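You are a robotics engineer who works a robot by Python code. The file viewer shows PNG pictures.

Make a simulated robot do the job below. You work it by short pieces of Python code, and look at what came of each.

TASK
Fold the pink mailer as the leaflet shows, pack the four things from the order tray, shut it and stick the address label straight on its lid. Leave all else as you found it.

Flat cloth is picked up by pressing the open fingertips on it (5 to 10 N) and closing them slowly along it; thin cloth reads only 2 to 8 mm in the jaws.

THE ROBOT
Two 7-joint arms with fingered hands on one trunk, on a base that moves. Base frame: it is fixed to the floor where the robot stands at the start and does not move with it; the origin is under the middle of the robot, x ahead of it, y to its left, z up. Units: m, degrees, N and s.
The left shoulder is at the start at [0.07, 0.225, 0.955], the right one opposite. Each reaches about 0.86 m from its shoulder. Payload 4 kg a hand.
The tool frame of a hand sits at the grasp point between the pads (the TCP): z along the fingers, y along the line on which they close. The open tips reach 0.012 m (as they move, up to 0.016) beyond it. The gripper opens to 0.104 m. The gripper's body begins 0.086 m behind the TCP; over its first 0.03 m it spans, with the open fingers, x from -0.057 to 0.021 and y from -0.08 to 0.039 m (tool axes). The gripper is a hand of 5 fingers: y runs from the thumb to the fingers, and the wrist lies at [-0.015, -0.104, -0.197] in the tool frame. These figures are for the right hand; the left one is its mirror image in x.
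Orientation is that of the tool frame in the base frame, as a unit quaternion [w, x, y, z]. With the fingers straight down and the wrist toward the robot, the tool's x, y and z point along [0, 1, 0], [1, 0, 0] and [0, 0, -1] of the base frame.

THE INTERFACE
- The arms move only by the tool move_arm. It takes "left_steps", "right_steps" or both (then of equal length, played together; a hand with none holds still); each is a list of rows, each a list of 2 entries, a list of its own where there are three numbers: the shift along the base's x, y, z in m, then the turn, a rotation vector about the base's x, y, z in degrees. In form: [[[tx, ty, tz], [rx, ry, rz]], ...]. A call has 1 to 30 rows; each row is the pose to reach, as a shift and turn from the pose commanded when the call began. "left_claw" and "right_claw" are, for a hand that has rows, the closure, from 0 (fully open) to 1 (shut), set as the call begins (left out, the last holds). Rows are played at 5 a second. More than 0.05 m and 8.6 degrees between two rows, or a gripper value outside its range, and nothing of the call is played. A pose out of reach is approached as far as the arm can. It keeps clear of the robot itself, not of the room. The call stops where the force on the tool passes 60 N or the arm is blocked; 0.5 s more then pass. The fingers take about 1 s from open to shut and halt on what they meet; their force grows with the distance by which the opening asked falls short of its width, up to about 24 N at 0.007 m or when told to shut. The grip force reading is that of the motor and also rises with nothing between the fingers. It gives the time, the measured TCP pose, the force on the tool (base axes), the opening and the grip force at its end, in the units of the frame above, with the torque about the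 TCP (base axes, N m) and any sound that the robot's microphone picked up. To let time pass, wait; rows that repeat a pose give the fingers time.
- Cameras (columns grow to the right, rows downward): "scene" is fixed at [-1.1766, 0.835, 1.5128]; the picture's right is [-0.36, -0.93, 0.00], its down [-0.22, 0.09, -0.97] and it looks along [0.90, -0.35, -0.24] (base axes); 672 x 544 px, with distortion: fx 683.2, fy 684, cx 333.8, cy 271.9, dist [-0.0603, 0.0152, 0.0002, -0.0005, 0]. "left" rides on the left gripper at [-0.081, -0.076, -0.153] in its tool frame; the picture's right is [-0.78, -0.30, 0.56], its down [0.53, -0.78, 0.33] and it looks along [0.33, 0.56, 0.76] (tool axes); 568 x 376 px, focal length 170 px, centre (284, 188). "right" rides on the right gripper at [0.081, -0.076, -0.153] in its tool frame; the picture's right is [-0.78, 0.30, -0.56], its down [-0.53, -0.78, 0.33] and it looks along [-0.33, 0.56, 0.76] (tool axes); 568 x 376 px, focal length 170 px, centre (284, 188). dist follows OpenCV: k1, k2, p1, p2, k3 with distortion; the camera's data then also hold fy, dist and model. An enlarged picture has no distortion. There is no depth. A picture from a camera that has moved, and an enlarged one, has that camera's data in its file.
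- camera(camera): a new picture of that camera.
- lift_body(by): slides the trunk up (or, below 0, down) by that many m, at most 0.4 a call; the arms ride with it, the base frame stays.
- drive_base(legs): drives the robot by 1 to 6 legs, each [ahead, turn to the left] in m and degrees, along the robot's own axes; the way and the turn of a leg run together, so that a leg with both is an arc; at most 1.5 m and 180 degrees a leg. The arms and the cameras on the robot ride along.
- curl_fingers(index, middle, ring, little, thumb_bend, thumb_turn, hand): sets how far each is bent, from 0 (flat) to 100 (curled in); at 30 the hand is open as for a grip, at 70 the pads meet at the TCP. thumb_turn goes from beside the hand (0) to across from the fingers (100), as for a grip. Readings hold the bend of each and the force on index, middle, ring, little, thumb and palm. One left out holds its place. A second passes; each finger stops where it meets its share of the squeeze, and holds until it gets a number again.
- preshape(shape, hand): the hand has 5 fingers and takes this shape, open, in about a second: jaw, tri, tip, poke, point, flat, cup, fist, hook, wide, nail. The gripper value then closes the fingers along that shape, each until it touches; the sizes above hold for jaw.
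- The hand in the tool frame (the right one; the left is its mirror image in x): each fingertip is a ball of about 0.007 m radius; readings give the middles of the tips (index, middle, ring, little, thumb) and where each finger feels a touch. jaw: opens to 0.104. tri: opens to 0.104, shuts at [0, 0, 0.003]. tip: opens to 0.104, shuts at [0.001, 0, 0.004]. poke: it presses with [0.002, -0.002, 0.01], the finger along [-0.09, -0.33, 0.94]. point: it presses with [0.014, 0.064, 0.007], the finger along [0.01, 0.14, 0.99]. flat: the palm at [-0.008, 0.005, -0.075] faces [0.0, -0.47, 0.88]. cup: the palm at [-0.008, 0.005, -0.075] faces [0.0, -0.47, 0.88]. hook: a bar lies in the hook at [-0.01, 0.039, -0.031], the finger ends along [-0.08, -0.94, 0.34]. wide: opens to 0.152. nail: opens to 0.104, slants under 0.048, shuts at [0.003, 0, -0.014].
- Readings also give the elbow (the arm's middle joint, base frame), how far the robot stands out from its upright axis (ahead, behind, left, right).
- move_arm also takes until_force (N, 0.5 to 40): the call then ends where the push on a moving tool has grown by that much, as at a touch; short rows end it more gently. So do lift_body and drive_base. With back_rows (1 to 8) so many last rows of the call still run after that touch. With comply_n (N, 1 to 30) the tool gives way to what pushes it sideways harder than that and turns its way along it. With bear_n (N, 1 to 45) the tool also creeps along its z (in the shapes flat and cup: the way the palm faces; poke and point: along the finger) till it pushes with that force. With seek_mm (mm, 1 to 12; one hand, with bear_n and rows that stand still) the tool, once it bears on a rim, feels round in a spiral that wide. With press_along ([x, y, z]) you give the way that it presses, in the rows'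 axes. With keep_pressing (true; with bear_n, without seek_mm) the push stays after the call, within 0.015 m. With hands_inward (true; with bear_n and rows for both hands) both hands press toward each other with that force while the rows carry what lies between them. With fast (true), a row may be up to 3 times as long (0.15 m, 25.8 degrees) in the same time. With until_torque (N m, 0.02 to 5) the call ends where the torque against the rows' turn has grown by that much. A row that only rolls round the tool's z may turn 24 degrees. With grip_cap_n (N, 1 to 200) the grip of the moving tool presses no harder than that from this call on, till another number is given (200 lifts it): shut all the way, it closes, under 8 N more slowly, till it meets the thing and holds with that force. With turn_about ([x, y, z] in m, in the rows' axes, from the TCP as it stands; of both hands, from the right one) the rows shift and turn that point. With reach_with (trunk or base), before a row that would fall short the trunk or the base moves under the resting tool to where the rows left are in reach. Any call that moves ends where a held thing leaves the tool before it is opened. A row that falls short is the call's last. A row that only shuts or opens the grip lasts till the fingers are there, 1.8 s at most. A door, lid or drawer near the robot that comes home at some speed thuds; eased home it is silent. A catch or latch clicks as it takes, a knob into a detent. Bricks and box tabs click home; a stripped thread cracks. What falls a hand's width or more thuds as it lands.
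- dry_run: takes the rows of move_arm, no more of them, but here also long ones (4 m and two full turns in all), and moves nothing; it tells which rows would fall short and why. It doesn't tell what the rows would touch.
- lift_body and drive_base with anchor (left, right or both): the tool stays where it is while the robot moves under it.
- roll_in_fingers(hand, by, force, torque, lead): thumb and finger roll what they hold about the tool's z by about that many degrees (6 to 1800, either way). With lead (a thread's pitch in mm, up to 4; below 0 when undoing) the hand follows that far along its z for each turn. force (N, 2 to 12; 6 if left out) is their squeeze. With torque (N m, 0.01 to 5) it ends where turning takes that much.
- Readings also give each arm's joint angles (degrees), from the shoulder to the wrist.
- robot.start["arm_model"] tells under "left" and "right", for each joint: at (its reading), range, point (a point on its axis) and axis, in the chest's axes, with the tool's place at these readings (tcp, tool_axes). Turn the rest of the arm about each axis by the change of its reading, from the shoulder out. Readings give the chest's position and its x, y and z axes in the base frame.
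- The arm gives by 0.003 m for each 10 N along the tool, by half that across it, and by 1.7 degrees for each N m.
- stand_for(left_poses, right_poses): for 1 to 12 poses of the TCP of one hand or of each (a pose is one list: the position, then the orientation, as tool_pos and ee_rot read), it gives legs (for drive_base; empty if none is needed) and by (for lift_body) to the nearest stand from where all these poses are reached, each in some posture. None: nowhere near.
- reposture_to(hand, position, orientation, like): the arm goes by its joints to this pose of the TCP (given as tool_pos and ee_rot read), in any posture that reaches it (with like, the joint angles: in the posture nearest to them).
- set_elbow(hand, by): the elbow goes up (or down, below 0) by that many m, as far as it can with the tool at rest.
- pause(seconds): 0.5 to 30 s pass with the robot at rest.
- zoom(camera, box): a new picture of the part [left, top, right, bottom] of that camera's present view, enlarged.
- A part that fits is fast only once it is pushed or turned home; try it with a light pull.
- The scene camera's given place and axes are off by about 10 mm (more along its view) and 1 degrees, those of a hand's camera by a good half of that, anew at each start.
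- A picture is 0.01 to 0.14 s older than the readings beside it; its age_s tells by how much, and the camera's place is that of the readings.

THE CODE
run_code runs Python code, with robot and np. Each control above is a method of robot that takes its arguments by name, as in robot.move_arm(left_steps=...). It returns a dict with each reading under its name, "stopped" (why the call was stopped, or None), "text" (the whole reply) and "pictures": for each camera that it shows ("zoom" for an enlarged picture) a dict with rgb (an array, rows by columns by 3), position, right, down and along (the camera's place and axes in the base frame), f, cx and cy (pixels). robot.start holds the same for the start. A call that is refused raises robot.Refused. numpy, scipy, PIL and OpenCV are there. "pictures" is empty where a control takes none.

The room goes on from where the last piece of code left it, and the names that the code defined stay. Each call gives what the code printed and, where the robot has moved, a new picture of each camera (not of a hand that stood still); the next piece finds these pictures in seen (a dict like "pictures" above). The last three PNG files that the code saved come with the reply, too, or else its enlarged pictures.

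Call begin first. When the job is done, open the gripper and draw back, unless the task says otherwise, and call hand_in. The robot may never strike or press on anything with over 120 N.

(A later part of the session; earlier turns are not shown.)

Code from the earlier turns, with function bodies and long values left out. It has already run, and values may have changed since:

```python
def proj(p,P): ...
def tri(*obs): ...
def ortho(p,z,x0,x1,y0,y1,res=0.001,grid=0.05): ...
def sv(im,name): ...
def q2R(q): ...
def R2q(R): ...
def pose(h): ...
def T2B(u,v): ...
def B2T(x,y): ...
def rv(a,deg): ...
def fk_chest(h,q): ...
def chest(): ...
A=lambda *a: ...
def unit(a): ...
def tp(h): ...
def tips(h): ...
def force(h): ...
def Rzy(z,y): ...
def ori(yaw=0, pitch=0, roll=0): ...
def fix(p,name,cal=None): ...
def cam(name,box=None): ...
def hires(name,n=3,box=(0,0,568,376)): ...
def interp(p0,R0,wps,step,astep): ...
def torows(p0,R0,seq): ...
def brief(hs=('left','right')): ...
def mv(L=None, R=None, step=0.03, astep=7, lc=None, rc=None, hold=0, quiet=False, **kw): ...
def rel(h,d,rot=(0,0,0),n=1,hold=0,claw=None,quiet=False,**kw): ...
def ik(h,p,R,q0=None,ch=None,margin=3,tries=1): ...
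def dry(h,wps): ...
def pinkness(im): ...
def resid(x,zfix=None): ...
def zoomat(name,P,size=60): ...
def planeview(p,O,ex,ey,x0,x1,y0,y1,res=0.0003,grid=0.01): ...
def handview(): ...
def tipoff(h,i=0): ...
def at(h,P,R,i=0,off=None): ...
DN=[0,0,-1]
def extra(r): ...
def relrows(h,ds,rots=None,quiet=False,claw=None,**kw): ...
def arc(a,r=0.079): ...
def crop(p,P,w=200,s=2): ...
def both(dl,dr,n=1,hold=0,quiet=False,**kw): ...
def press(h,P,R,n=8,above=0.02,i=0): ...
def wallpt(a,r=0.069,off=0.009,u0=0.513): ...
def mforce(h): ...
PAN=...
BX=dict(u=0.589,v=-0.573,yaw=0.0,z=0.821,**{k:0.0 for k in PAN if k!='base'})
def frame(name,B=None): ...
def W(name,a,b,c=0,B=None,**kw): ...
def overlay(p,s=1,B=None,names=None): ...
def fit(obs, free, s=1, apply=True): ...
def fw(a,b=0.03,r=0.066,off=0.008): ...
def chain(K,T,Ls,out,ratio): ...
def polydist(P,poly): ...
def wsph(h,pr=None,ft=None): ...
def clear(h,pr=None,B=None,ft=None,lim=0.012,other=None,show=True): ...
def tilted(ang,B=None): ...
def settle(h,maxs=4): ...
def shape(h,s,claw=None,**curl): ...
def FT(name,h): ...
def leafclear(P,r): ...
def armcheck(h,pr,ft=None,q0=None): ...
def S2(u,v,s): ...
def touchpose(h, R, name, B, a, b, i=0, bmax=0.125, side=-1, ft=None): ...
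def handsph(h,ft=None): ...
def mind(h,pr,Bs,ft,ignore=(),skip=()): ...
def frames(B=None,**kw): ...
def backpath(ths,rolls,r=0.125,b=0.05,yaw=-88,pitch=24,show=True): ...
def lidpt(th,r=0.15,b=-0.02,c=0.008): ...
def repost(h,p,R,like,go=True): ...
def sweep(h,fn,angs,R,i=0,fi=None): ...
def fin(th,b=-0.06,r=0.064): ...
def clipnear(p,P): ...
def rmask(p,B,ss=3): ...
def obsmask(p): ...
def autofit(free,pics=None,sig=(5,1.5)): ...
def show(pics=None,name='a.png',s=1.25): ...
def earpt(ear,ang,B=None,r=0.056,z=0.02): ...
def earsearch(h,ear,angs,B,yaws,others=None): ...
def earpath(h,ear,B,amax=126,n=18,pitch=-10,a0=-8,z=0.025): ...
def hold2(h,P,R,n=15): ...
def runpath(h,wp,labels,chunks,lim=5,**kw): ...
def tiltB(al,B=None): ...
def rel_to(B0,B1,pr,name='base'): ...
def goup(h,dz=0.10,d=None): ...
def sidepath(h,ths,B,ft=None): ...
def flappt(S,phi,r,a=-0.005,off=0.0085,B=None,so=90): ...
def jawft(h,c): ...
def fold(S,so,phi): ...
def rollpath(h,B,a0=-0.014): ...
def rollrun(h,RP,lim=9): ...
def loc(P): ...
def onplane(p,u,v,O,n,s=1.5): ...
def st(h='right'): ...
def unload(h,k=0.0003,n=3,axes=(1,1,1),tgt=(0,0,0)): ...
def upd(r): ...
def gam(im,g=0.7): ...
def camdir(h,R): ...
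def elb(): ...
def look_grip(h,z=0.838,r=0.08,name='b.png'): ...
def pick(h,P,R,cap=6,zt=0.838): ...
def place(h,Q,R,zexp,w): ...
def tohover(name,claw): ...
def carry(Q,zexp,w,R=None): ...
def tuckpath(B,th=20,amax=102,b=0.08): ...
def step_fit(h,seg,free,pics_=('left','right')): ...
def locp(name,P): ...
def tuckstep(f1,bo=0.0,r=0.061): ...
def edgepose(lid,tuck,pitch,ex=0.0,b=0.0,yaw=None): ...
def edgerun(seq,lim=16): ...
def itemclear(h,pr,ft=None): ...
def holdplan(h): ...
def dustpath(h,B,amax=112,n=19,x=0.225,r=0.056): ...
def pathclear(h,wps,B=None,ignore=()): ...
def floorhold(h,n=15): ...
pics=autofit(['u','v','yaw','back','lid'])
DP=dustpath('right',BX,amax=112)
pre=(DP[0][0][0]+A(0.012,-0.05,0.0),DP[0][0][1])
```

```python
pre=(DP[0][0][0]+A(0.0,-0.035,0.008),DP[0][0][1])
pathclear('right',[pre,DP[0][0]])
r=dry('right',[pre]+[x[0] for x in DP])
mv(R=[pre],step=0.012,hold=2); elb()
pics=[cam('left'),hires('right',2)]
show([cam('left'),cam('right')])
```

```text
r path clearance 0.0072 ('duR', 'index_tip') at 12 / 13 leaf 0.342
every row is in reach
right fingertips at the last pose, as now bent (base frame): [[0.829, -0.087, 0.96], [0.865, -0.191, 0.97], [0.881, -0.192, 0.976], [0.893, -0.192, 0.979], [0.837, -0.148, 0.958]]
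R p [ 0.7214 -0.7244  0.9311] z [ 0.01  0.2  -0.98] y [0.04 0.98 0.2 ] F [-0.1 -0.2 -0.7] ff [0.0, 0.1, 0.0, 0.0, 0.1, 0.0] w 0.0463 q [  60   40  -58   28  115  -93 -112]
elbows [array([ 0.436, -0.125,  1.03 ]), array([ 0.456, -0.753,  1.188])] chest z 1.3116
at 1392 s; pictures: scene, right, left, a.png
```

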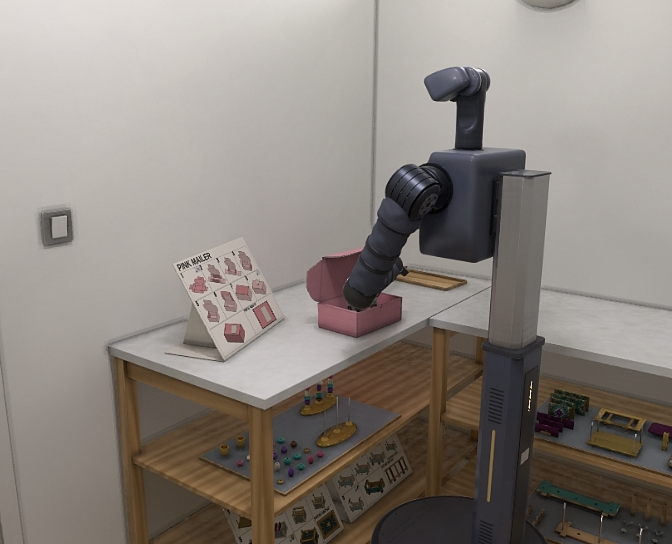

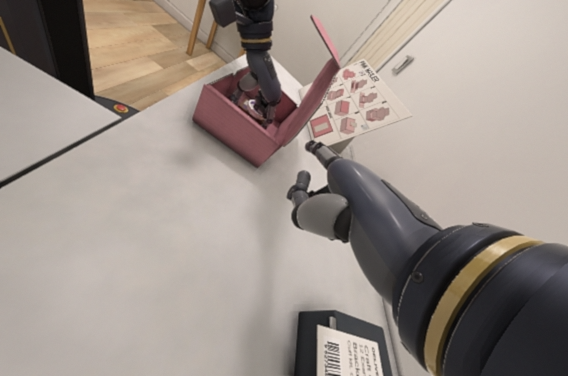

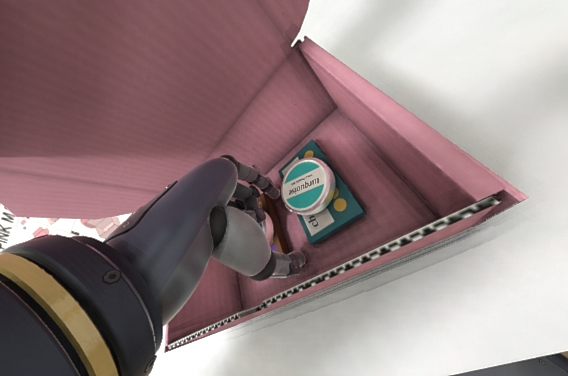

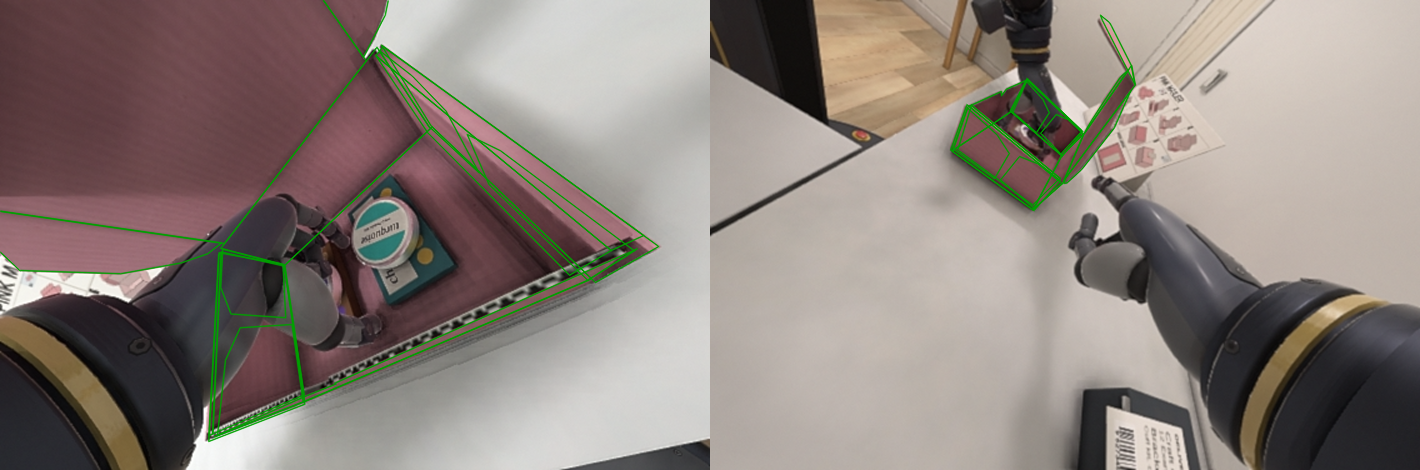

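```python
mv(R=[DP[0][0]],step=0.008,hold=1,quiet=True)
pics=step_fit('right',DP[1:6],['lid','duR']); show(pics)
```

```text
{'duR': 25.333333333333336, 'lid': np.float64(17.85453383087246)} L [6.6, 0.0, 0.0, 0.1, 8.0, 0.1] R [1.5, 0.1, 0.0, 0.1, 0.0, 0.0] [ 1.5 -0.5 -0. ]
{'lid': 26.6, 'duR': 21.3} rms 0.265
at 1396 s; pictures: scene, right, a.png
```

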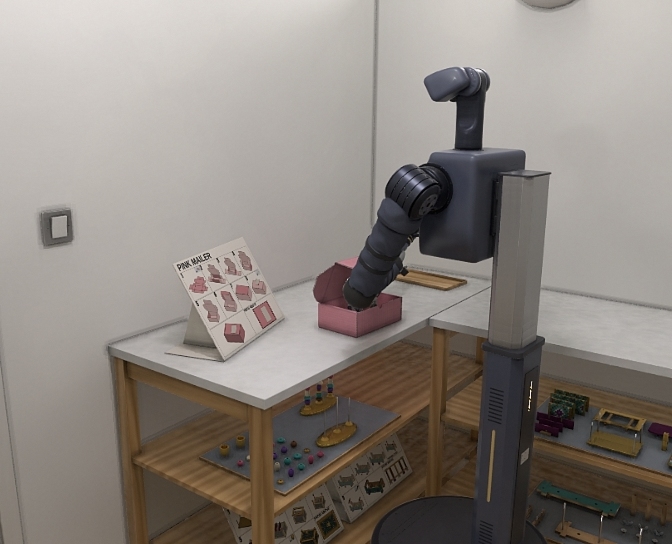

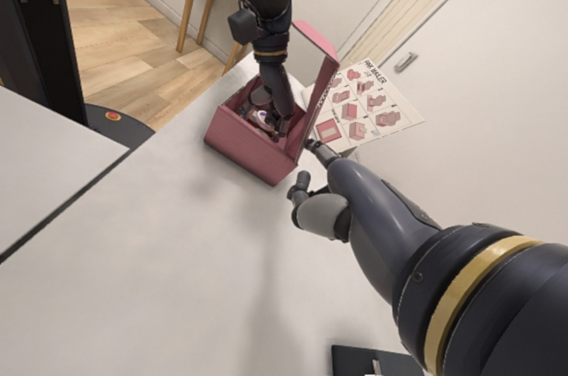

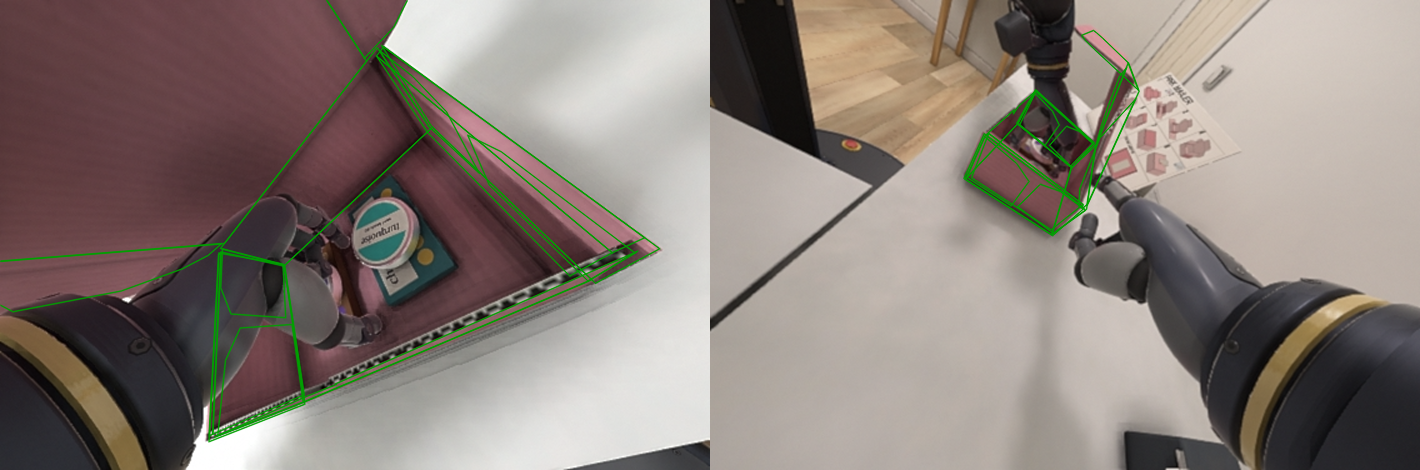

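```python
print(locp('duR',tips('right')[0]))
clear('left',lim=0.04); clear('right',lim=0.03)
z=robot.zoom(camera='right',box=[220,0,400,200])['pictures']['zoom']; z=fix(z,'right'); sv(overlay(z,1.5),'a.png')
```

```text
[ 0.2274 -0.1594 -0.0121]
l base/thumb_tip:3 base/index_tip:3 table/thumb_tip:5 table/index_tip:5 tuck/wrist:8 base/index:19 front/thumb_tip:21 table/index:21 base/thumb:23 front/thumb:23 back/index:27 back/index_tip:27 tuck/cam:35 lid/middle:36 lid/palm:36 lid/ring:37 lid/index:37 base/middle:38 base/middle_tip:38 front/wrist:39
r duR/index_tip:4 duR/index:13
at 1396 s; pictures: a.png
```

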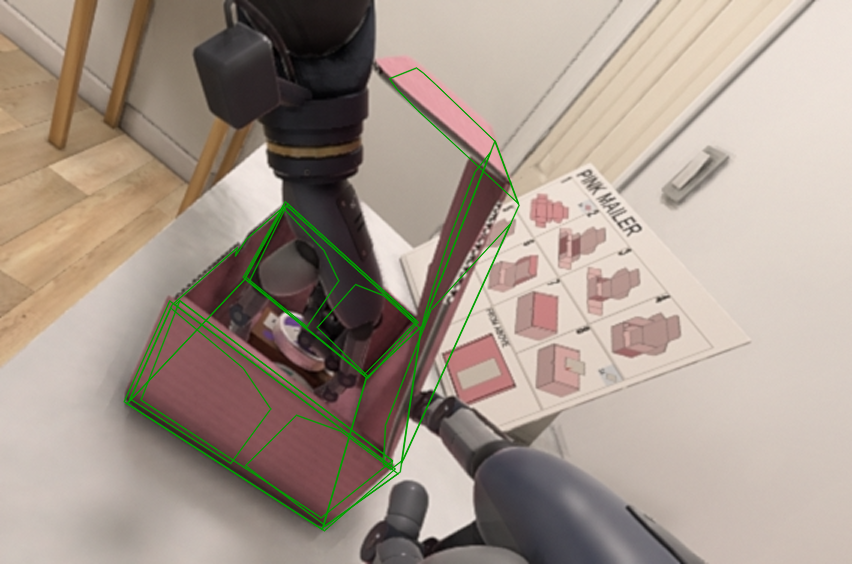

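```python
def dustseg(h,fs,lids,B=None,x=0.227,r=0.055,c=-0.008):
    B=BX if B is None else B
    S='R' if h=='right' else 'L'; s=1 if S=='L' else -1; out=[]
    for f,l in zip(fs,lids):
        kw={'du'+S:float(f),'lid':float(l)}
        yw=np.interp(f,[0,60,115],[92,85,68])
        out.append((at(h,W('du'+S,x,s*(0.106+r),c,B,**kw),ori(-s*yw+B['yaw'],12,0),off=FT('bar',h)[0]),kw))
    return out
seg=dustseg('right',np.linspace(32,65,6),np.linspace(25,22,6))
for p,kw in seg: 
    B=dict(BX); B.update(kw); clear('right',p,B,lim=0.012)
pics=step_fit('right',seg,['lid','duR']); show(pics); print(locp('duR',tips('right')[0]))
```

```text
r duR/index_tip:-1 duR/index:9
r duR/index_tip:-1 duR/index:10
r duR/index_tip:-1 duR/index:10
r duR/index_tip:-1 duR/index:11
r duR/index_tip:-1 duR/index:11
r duR/index_tip:-1 duR/index:12
{'duR': 65.0, 'lid': 22.0} L [10.2, 0.1, 0.0, 0.0, 5.7, 0.0] R [8.5, 0.0, 0.1, 0.0, 0.1, 0.0] [ 4.4 -8.8  2.5]
{'lid': 29.3, 'duR': 55.1} rms 0.536
[ 0.2299 -0.1539 -0.0122]
at 1399 s; pictures: scene, right, a.png
```

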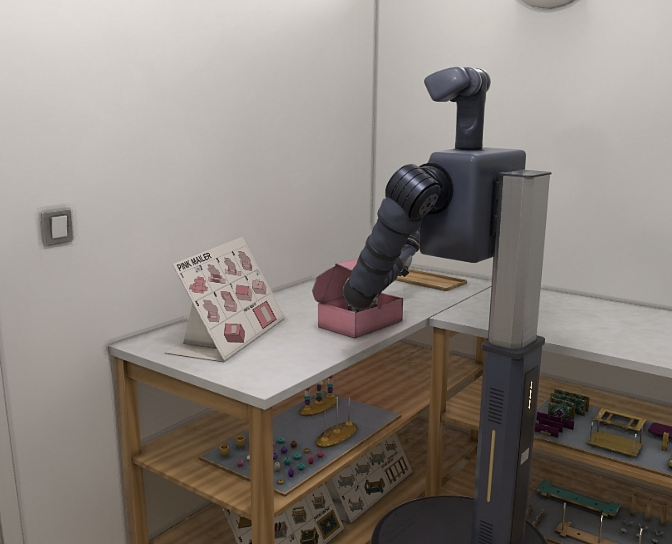

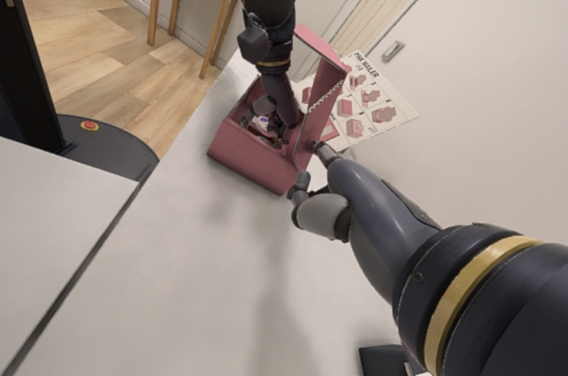

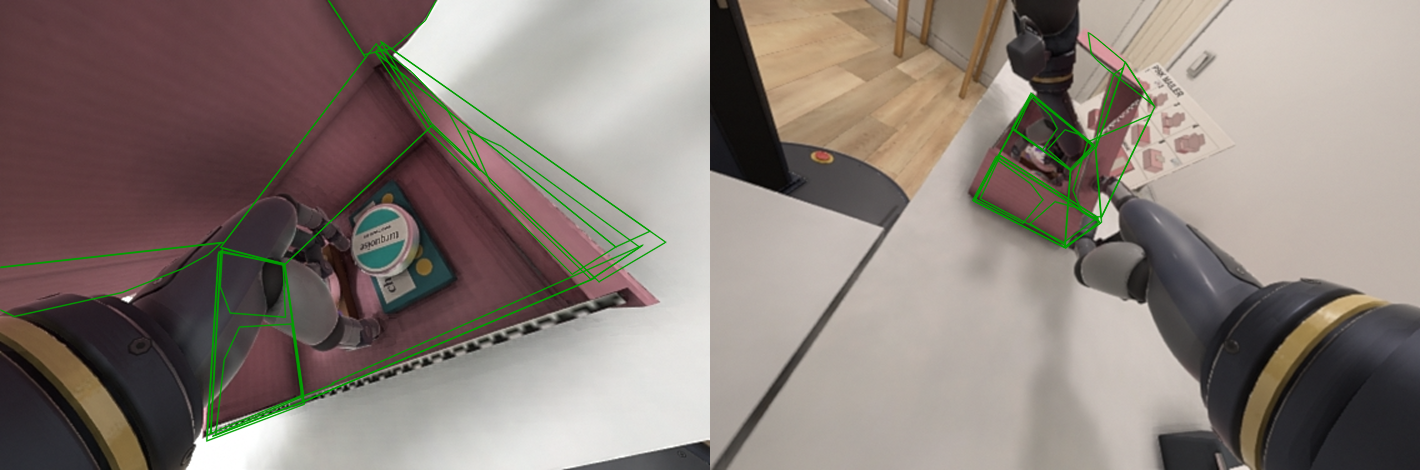

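```python
z=robot.zoom(camera='right',box=[240,80,380,220])['pictures']['zoom']; sv(z['rgb'],'z1.png')
z=robot.zoom(camera='left',box=[240,0,380,110])['pictures']['zoom']; sv(z['rgb'],'z2.png')
mv(R=[seg[4][0],seg[3][0],seg[2][0]],step=0.006,hold=2)
BX['duR']=45
pics=autofit(['u','v','yaw','lid','duR'],sig=(10,5,1.5)); show(pics); print(locp('duR',tips('right')[0]))
```

```text
R p [ 0.6466 -0.6724  0.9082] z [ 0.03  0.19 -0.98] y [0.1  0.98 0.19] F [ 1.1 -0.9 -0.2] ff [1.7, 0.0, 0.0, 0.0, 0.0, 0.1] w 0.0451 q [ 40  58 -55  71 120 -71 -96]
{'u': 0.6309, 'v': -0.4272, 'yaw': -7.0, 'lid': 31.1, 'duR': 39.6} rms 0.278
[ 0.2195 -0.1541 -0.0147]
at 1401 s; pictures: scene, right, z1.png, z2.png, a.png
```

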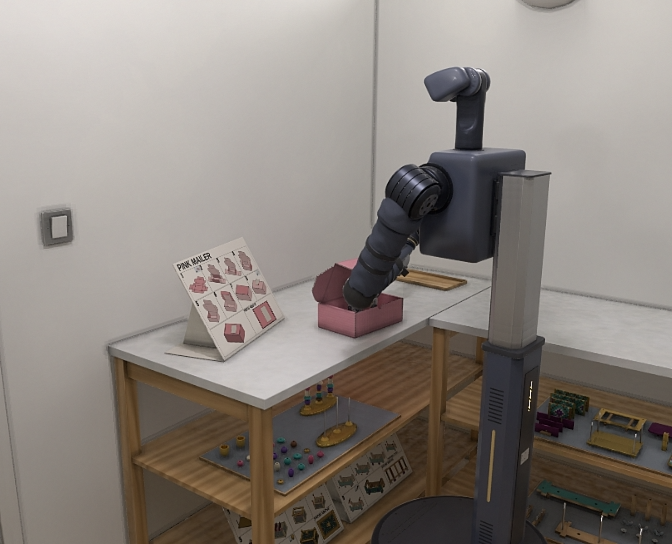

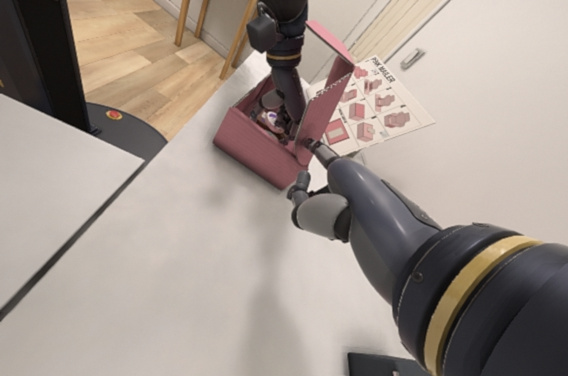

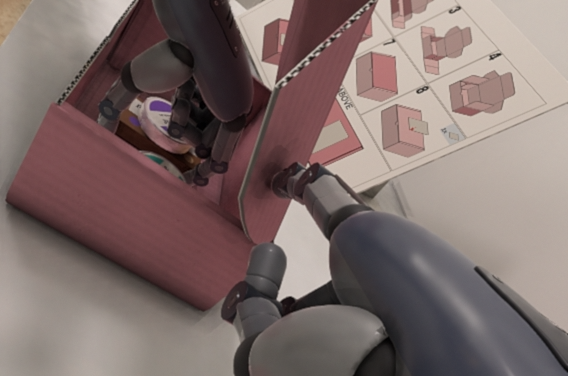

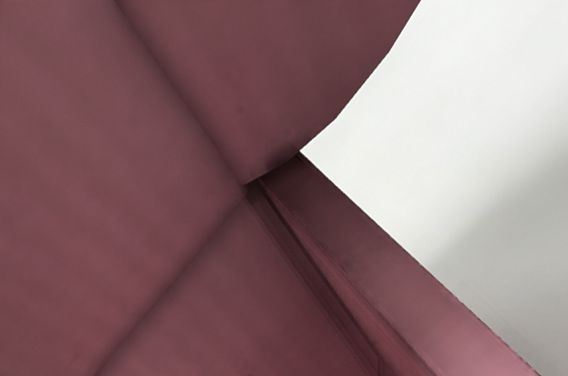

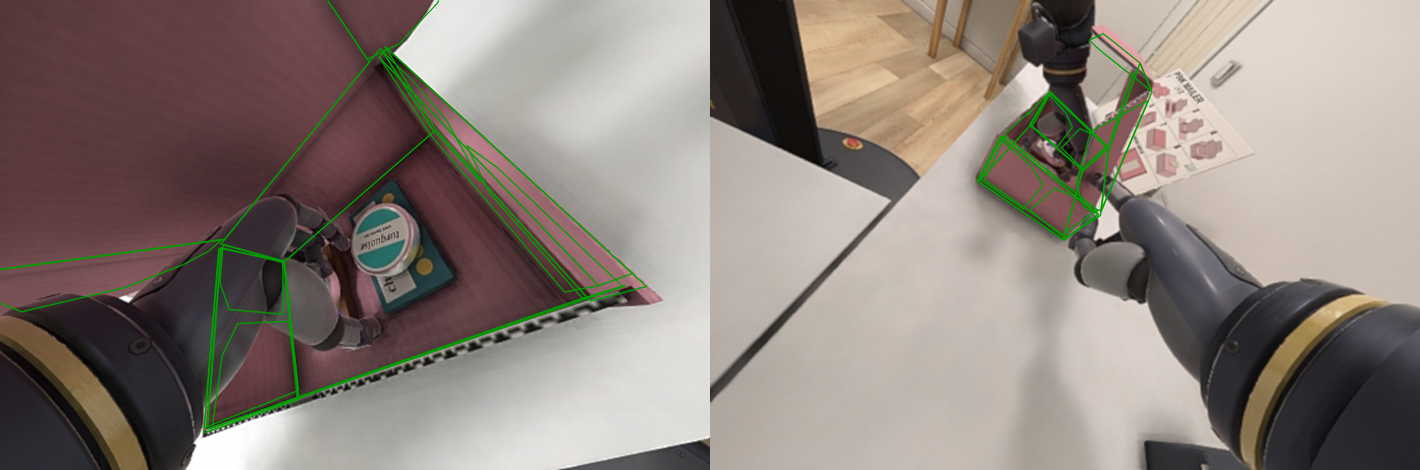

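```python
BX['yaw']=-8
seg=dustseg('right',[40,38,36],[24,18,12])
r=mv(R=[x[0] for x in seg],step=0.006,hold=3)
BX.update(lid=20,duR=30)
pics=autofit(['u','v','yaw','lid','duR'],sig=(10,5,1.5)); pics=autofit(['u','v','yaw','lid','duR','tuck'],pics,sig=(3,1.5)); show(pics); print(locp('duR',tips('right')[0]))
```

```text
R p [ 0.6506 -0.6763  0.9188] z [ 0.03  0.2  -0.98] y [0.18 0.96 0.2 ] F [ 0.6 -0.3  0.5] ff [1.1, 0.0, 0.1, 0.1, 0.0, 0.0] w 0.0456 q [ 41  59 -55  72 122 -69 -93]
{'u': 0.6276, 'v': -0.4273, 'yaw': -7.0, 'lid': 23.6, 'duR': 30.2} rms 0.277
{'u': 0.6276, 'v': -0.4273, 'yaw': -6.9, 'lid': 25.3, 'duR': 28.3, 'tuck': 66.2} rms 0.247
[ 0.2275 -0.1554 -0.0103]
at 1404 s; pictures: scene, right, a.png
```

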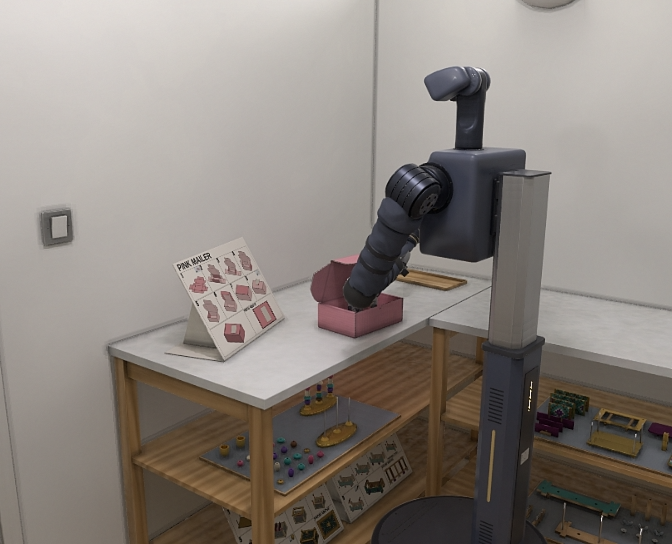

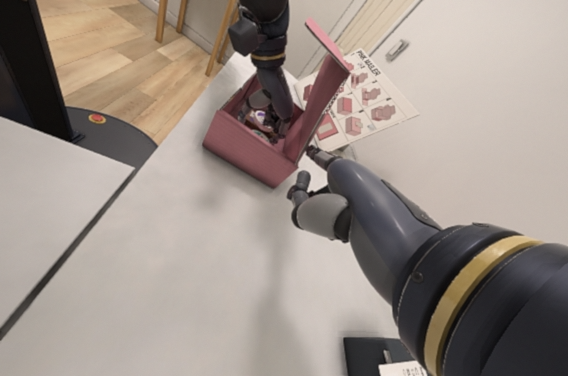

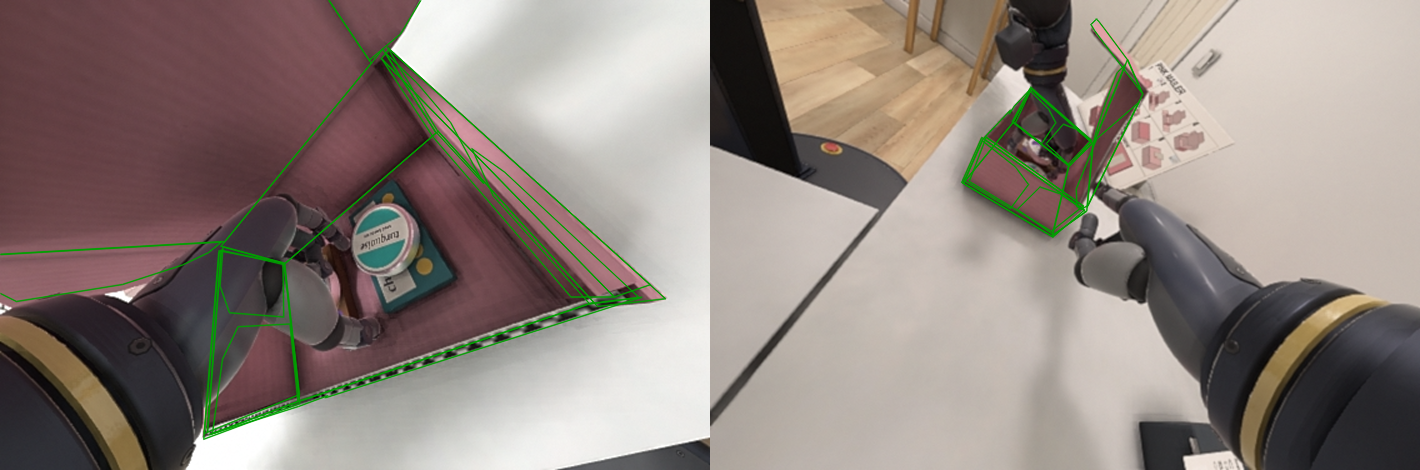

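```python
seg=dustseg('right',[25,12],[10,8])
r=mv(R=[x[0] for x in seg]+[(seg[-1][0][0]+A(0,-0.045,0.01),seg[-1][0][1])],step=0.008,hold=2)
BX.update(lid=15,duR=15)
pics=autofit(['u','v','yaw','lid','duR','tuck'],sig=(8,4,1.5)); show(pics)
```

```text
R p [ 0.6844 -0.7333  0.9356] z [ 0.03  0.21 -0.98] y [0.11 0.97 0.21] F [ 0.2 -0.   0.3] ff [0.0, 0.0, 0.1, 0.1, 0.1, 0.1] w 0.0464 q [  50   52  -54   49  119  -86 -104]
{'u': 0.6277, 'v': -0.4274, 'yaw': -7.0, 'lid': 24.4, 'duR': 20.9, 'tuck': 66.8} rms 0.226
at 1407 s; pictures: scene, right, a.png
```

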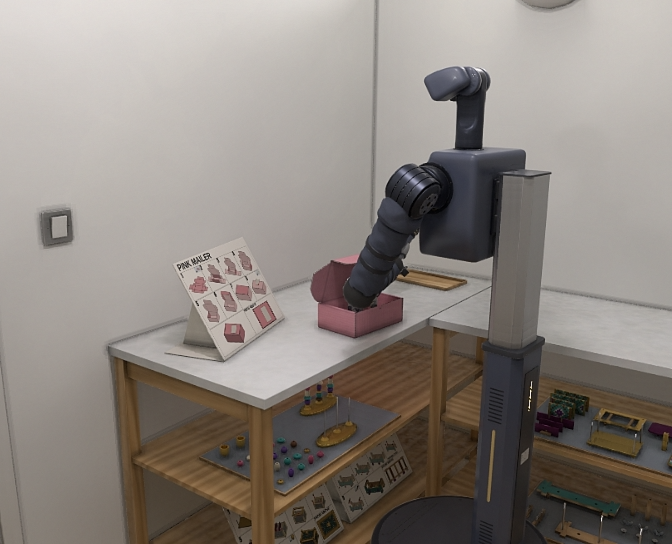

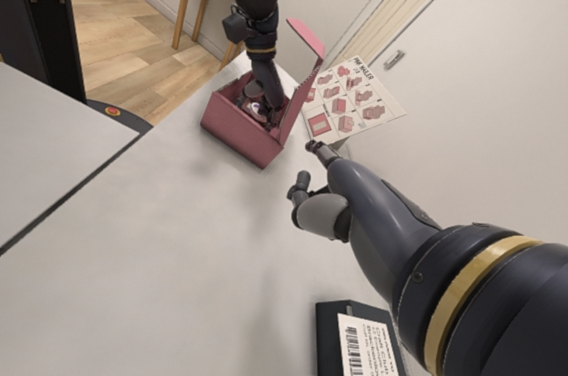

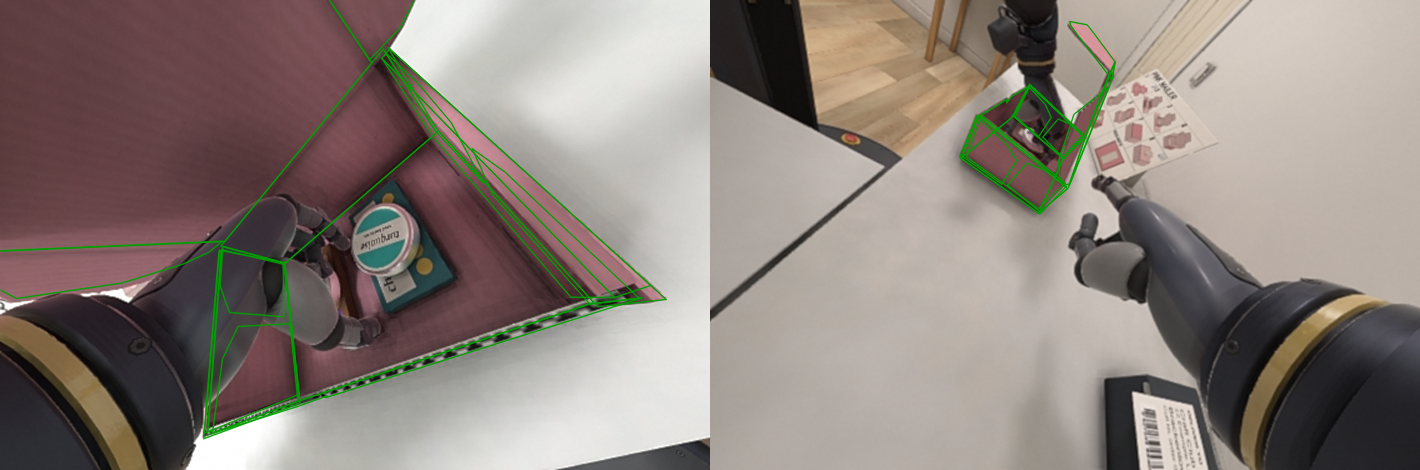

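```python
ftb=FT('bar','right'); OL=wsph('left')
res=[]
lids=np.linspace(34,-22,6)
for (x,r_) in [(0.255,0.02),(0.265,0.012),(0.24,0.015),(0.25,0.0)]:
  for yw in (20,35,50,65,80):
    for pt in (12,25,40,55):
      for rl in (-20,0,20):
        R=ori(yw+BX['yaw'],pt,rl); worst=(1,); 
        for l in lids:
            B=dict(BX); B['lid']=min(l,24.4); B['duR']=19
            P=W('duR',x,-(0.106+r_),0.008,BX,lid=l,duR=19); pr=at('right',P,R,off=ftb[0])
            d=mind('right',pr,[frames(B)],ftb,ignore=('index_tip',),skip=('duR','lid'))
            if d[0]<worst[0]: worst=d
            S_,_=wsph('right',pr,ftb); do=(np.linalg.norm(S_[:,None,:3]-OL[0][None,:,:3],axis=2)-S_[:,None,3]-OL[0][None,:,3]).min()
            if do-0.01<worst[0]: worst=(do-0.01,'other')
        wr=pr[0]+R@A(-0.015,-0.104,-0.197); reach=np.linalg.norm(wr-A(0.236,-0.534,1.3116))
        res.append((worst[0],x,r_,yw,pt,rl,worst[1:],round(reach,3)))
res=[r for r in res if r[-1]<0.635]
res.sort(key=lambda r:-r[0])
for r in res[:15]: print(np.round(r[0],4),r[1:])
```

```text
0.0074 (0.255, 0.02, 20, 25, 0, ('duR', 'index'), np.float64(0.369))
0.0073 (0.25, 0.0, 35, 25, -20, ('duR', 'index'), np.float64(0.393))
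0.0073 (0.265, 0.012, 35, 25, -20, ('duR', 'index'), np.float64(0.389))
0.0073 (0.255, 0.02, 35, 25, -20, ('duR', 'index'), np.float64(0.391))
0.0073 (0.24, 0.015, 35, 25, -20, ('duR', 'index'), np.float64(0.395))
0.0068 (0.255, 0.02, 35, 40, 0, ('duR', 'index'), np.float64(0.452))
0.0068 (0.24, 0.015, 35, 40, 0, ('duR', 'index'), np.float64(0.458))
0.0067 (0.24, 0.015, 20, 55, 0, ('duR', 'thumb_tip'), np.float64(0.48))
0.0059 (0.265, 0.012, 20, 25, 0, ('other',), np.float64(0.367))
0.0058 (0.25, 0.0, 35, 12, -20, ('duR', 'index'), np.float64(0.361))
0.0058 (0.265, 0.012, 35, 12, -20, ('duR', 'index'), np.float64(0.358))
0.0058 (0.255, 0.02, 35, 12, -20, ('duR', 'index'), np.float64(0.358))
0.0058 (0.24, 0.015, 35, 12, -20, ('duR', 'index'), np.float64(0.36))
0.0056 (0.255, 0.02, 20, 25, 20, ('duR', 'index'), np.float64(0.388))
0.0056 (0.24, 0.015, 20, 25, 20, ('duR', 'index'), np.float64(0.392))
at 1407 s; pictures: none, as the robot has not moved
```

```python
Rpb=ori(38+BX['yaw'],38,-5)
def lidback(l,x=0.255,r_=0.02,du=19): return at('right',W('duR',x,-(0.106+r_),0.008,BX,lid=l,duR=du),Rpb,off=ftb[0])
p0,R0=tp('right')
w0=lidback(36); ap=[(p0+A(-0.03,-0.02,0.02),R0),(w0[0]+A(-0.02,-0.085,0.015),Rpb),(w0[0]+A(-0.01,-0.03,0.0),Rpb),w0]
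pathclear('right',ap)
for l in (36,24,10,-5,-20):
    B=dict(BX); B['lid']=min(l,24.4); clear('right',lidback(l),B,other=OL)
dry('right',ap+[lidback(l) for l in (20,0,-20)]); armcheck('right',w0,ftb)
```

```text
r path clearance 0.0079 ('duR', 'index_tip') at 18 / 24 leaf 0.372
r other/index/cam:44
r duR/index_tip:1 duR/index:6 other/palm/cam:54
r duR/index_tip:0 duR/index:7 other/palm/cam:68
r duR/index_tip:-1 duR/index:8 other/cam/cam:64
r duR/index_tip:-2 duR/index:8 duR/thumb_tip:9 duR/middle:11 other/cam/cam:55
every row is in reach
right fingertips at the last pose, as now bent (base frame): [[0.915, -0.075, 0.992], [0.893, -0.177, 0.955], [0.905, -0.189, 0.96], [0.914, -0.197, 0.963], [0.893, -0.125, 0.962]]
r ik 0.0001 [ -26   51  -11  108  159  -13 -127] elbow [ 0.14 -0.79  1.12] wrist [ 0.42 -0.71  0.99] leaf 0.356 0.560 forearm z 0.119
at 1407 s; pictures: scene
```

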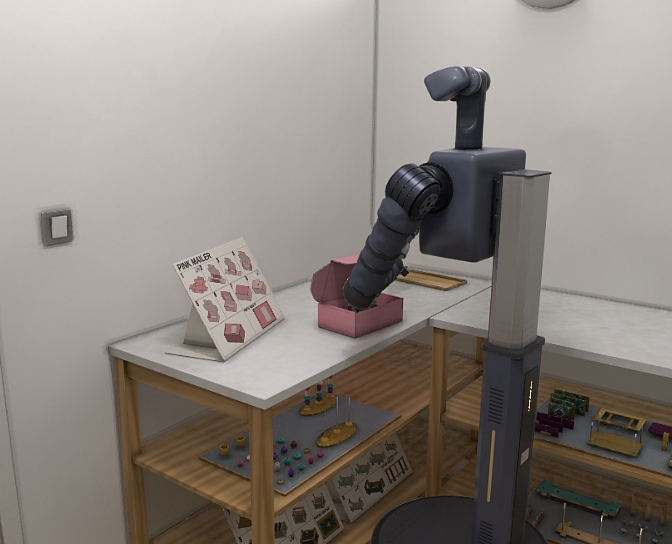

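```python
mv(R=ap[:2],step=0.015,hold=1,quiet=True); elb()
mv(R=ap[2:],step=0.008,hold=1)
ls=np.linspace(30,-12,8)
runpath('right',[lidback(l) for l in ls],ls,[3,5,8],lim=4)
BX['lid']=-10
pics=autofit(['lid','back','duR','tuck'],sig=(8,4,1.5)); show(pics)
```

```text
elbows [array([ 0.438, -0.126,  1.03 ]), array([ 0.123, -0.8  ,  1.147])] chest z 1.3126
R p [ 0.5874 -0.5995  0.896 ] z [ 0.56  0.26 -0.79] y [0.65 0.45 0.61] F [ 0.1 -0.6 -0.5] ff [0.0, 0.0, 0.0, 0.0, 0.0, 0.1] w 0.0466 q [ -28   46   -6  108  136  -16 -108]
18 [-0.9  0.3 -0.3] [0.9, 0.1, 0.0, 0.1, 0.0, 0.0] other [-2.5  3.1 14.6]
6 [-0.5 -0.1  0.2] [0.3, 0.1, 0.1, 0.0, 0.0, 0.0] other [-2.3  1.9 15.1]
-12 [-1.6  1.   0.1] [1.5, 0.1, 0.1, 0.1, 0.0, 0.0] other [-2.4  1.  14.6]
{'lid': -6.5, 'back': 83.7, 'duR': 16.8, 'tuck': 78.7} rms 0.184
at 1419 s; pictures: scene, right, a.png
```

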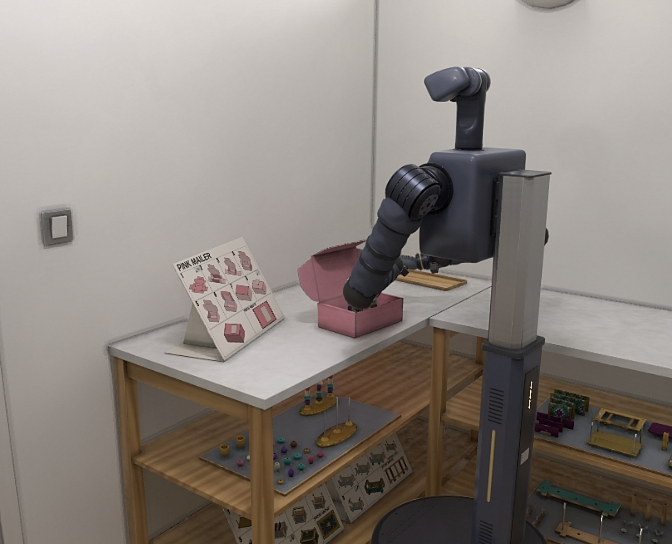

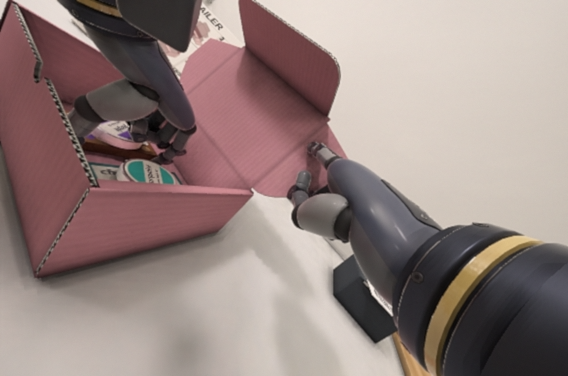

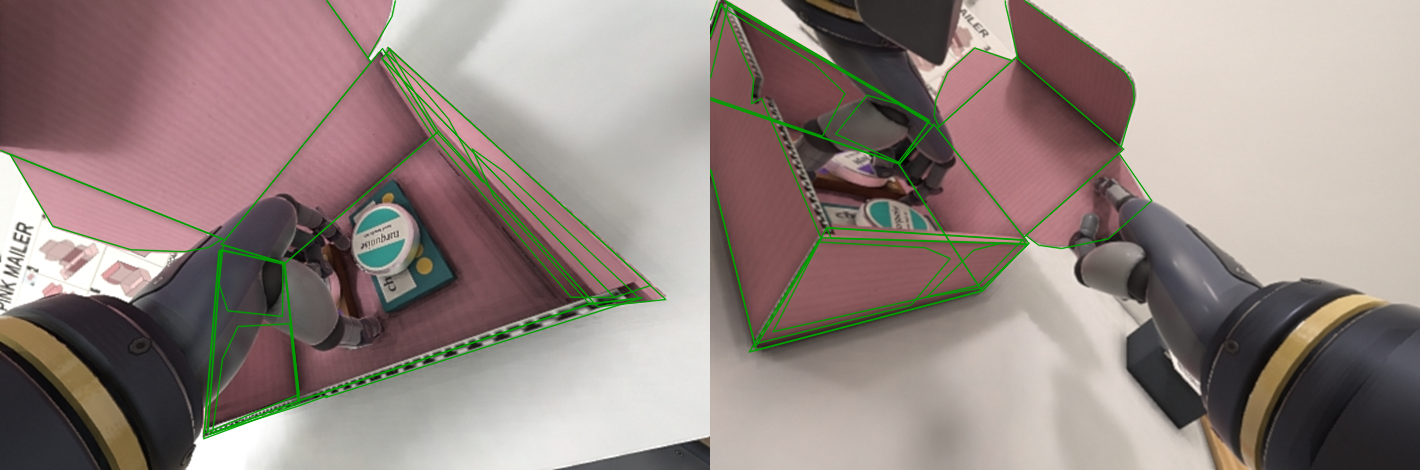

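```python
Bk=dict(BX); BX['back']=85.07
ls=np.linspace(-16,-28,3)
runpath('right',[lidback(l) for l in ls],ls,[3],lim=4)
wb=[lidback(l) for l in (-15,0,15,22)]; BX['back']=84; BX['lid']=-20
autofit(['lid','back','duR'],sig=(8,4,1.5))
mv(R=wb,step=0.008,hold=3)
BX['lid']=-5
pics=autofit(['u','v','yaw','lid','back','duR','tuck'],sig=(10,4,1.5)); show(pics)
```

```text
-28 [-2.2 -0.5  1.3] [2.6, 0.1, 0.1, 0.0, 0.0, 0.0] other [-1.5  1.9 13.9]
{'lid': -24.9, 'back': 85.4, 'duR': 11.6} rms 0.214
R p [ 0.6101 -0.6017  0.909 ] z [ 0.56  0.25 -0.79] y [0.65 0.45 0.61] F [-0.4  0.1  0.4] ff [0.1, 0.0, 0.1, 0.0, 0.1, 0.0] w 0.0483 q [ -22   50  -10  108  136  -12 -103]
{'u': 0.6283, 'v': -0.4278, 'yaw': -7.0, 'lid': -8.5, 'back': 86.1, 'duR': -13.9, 'tuck': 79.0} rms 0.188
at 1425 s; pictures: scene, right, a.png
```

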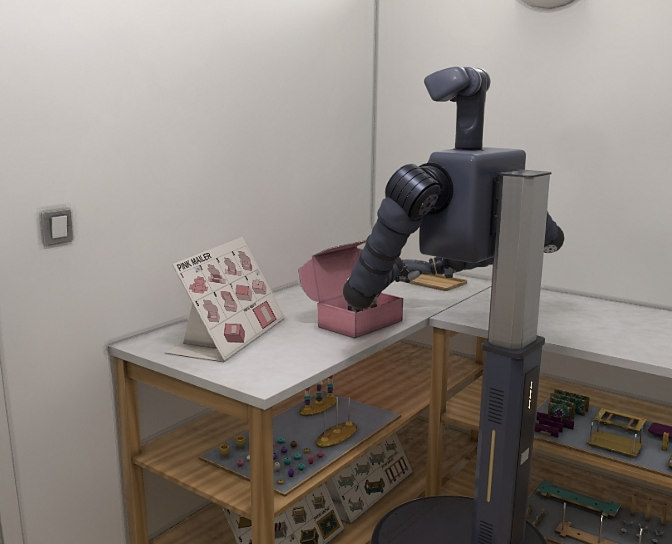

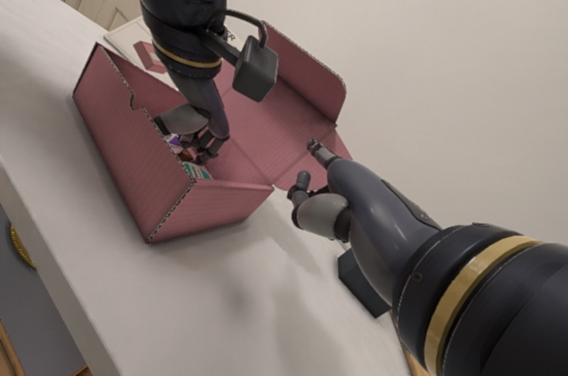

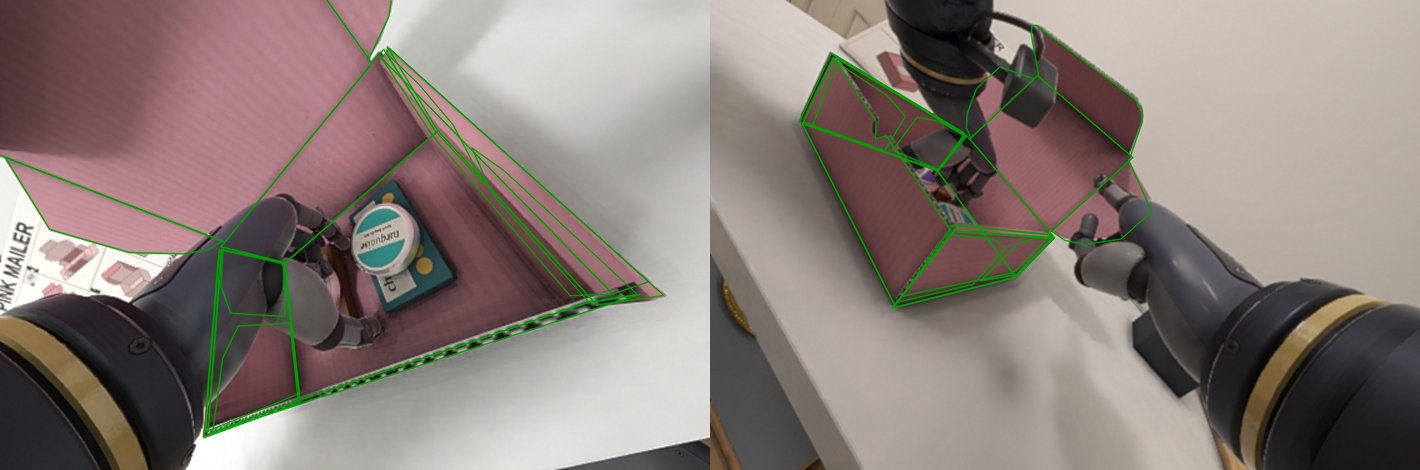

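```python
BX['duR']=5
seg0=dustseg('right',[-10],[BX['lid']])
pre=(seg0[0][0][0]+A(-0.012,-0.04,0.012),seg0[0][0][1])
p0,R0=tp('right')
ap=[(p0+A(-0.01,-0.08,0.02),R0),(A(0.64,-0.74,0.96),ori(70,12,0)),pre]
pathclear('right',ap); dry('right',ap+[seg0[0][0]]); print(pre[0],seg0[0][0][0])
mv(R=ap,step=0.015,hold=2); elb()
pics=autofit(['lid','duR','tuck'],sig=(8,4,1.5)); show(pics)
```

```text
r path clearance 0.0193 ('duR', 'index_tip') at 22 / 24 leaf 0.358
every row is in reach
right fingertips at the last pose, as now bent (base frame): [[0.933, -0.107, 0.969], [1.004, -0.194, 0.975], [1.02, -0.189, 0.98], [1.031, -0.185, 0.984], [0.962, -0.163, 0.962]]
[ 0.7135 -0.7311  0.9309] [ 0.7255 -0.6911  0.9189]
R p [ 0.7146 -0.7327  0.9328] z [ 0.02  0.21 -0.98] y [0.08 0.97 0.21] F [0.1 0.8 0.4] ff [0.0, 0.0, 0.1, 0.0, 0.0, 0.1] w 0.0483 q [  54   40  -39   32  102  -95 -109]
elbows [array([ 0.437, -0.13 ,  1.03 ]), array([ 0.444, -0.751,  1.17 ])] chest z 1.3126
{'lid': -8.4, 'duR': 8.7, 'tuck': 82.4} rms 0.212
at 1429 s; pictures: scene, right, a.png
```

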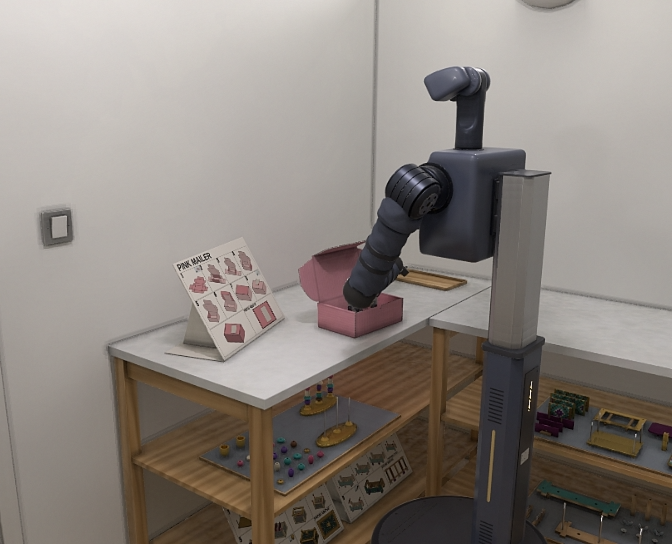

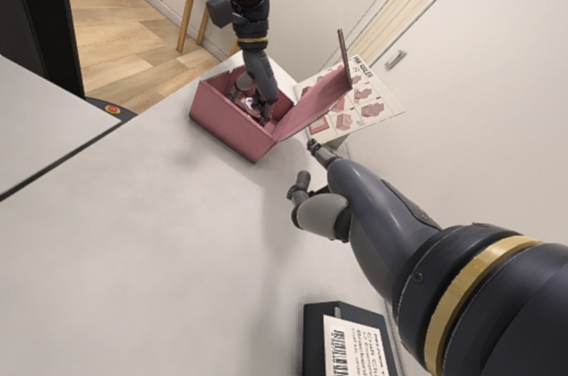

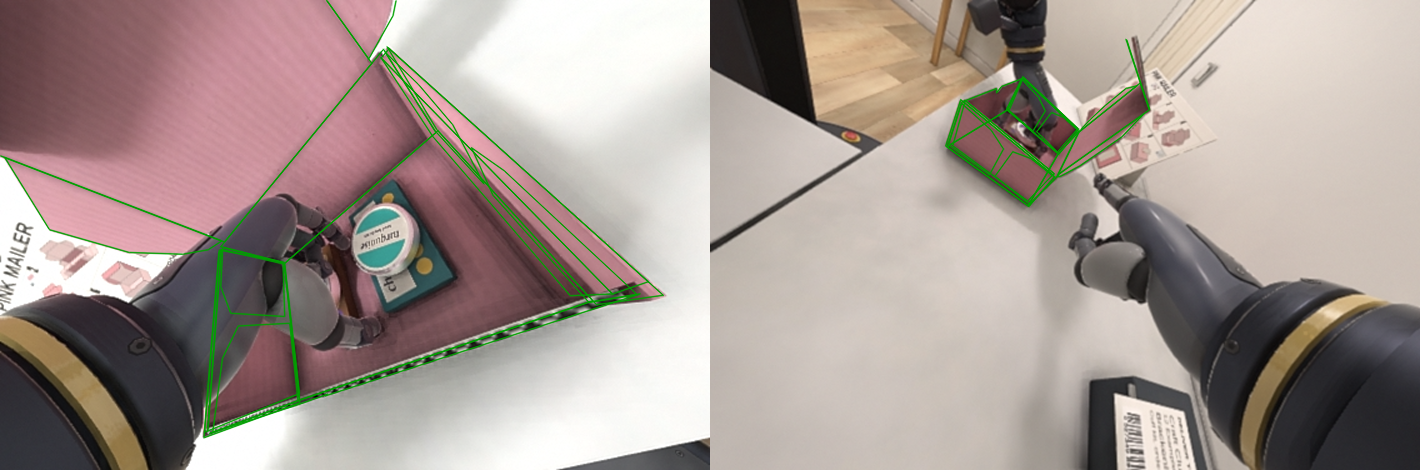

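```python
fs=[-4,5,12,20,28,36,44,52,60,68,76,84,92,100,108,114]
ls=np.interp(fs,[-4,9,20,40,70,95,115],[-8,-8,-2,2,2,0,-2])
seg=dustseg('right',fs,ls)
for p,kw in seg: 
    B=dict(BX); B.update(kw); B['duR']=max(kw['duR'],8.7); print(kw['duR'],end=' '); clear('right',p,B,lim=0.012,other=OL)
dry('right',[x[0] for x in seg])
```

```text
-4.0 r duR/index:12 duR/index_tip:12 other/index_tip/palm:158
5.0 r duR/index:3 duR/index_tip:3 other/index_tip/palm:155
12.0 r duR/index_tip:0 duR/index:1 other/index_tip/cam:148
20.0 r duR/index_tip:0 duR/index:3 other/index_tip/cam:135
28.0 r duR/index_tip:0 duR/index:5 other/index_tip/cam:126
36.0 r duR/index_tip:0 duR/index:7 other/index_tip/cam:116
44.0 r duR/index_tip:0 duR/index:8 other/index_tip/cam:108
52.0 r duR/index_tip:0 duR/index:9 other/index_tip/cam:100
60.0 r duR/index_tip:0 duR/index:10 other/index_tip/cam:93
68.0 r duR/index_tip:0 duR/index:11 other/index_tip/cam:87
76.0 r duR/index_tip:0 duR/index:11 other/index_tip/cam:83
84.0 r duR/index_tip:0 duR/index:12 other/index_tip/cam:79
92.0 r duR/index_tip:0 duR/index:12 other/index/cam:77
100.0 r duR/index_tip:0 other/index/cam:75
108.0 r duR/index_tip:0 other/thumb_tip/cam:72
114.0 r duR/index_tip:0 other/thumb_tip/cam:69
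every row is in reach
right fingertips at the last pose, as now bent (base frame): [[0.831, -0.08, 0.977], [0.861, -0.188, 0.983], [0.877, -0.19, 0.989], [0.889, -0.19, 0.992], [0.835, -0.143, 0.971]]
at 1429 s; pictures: scene
```

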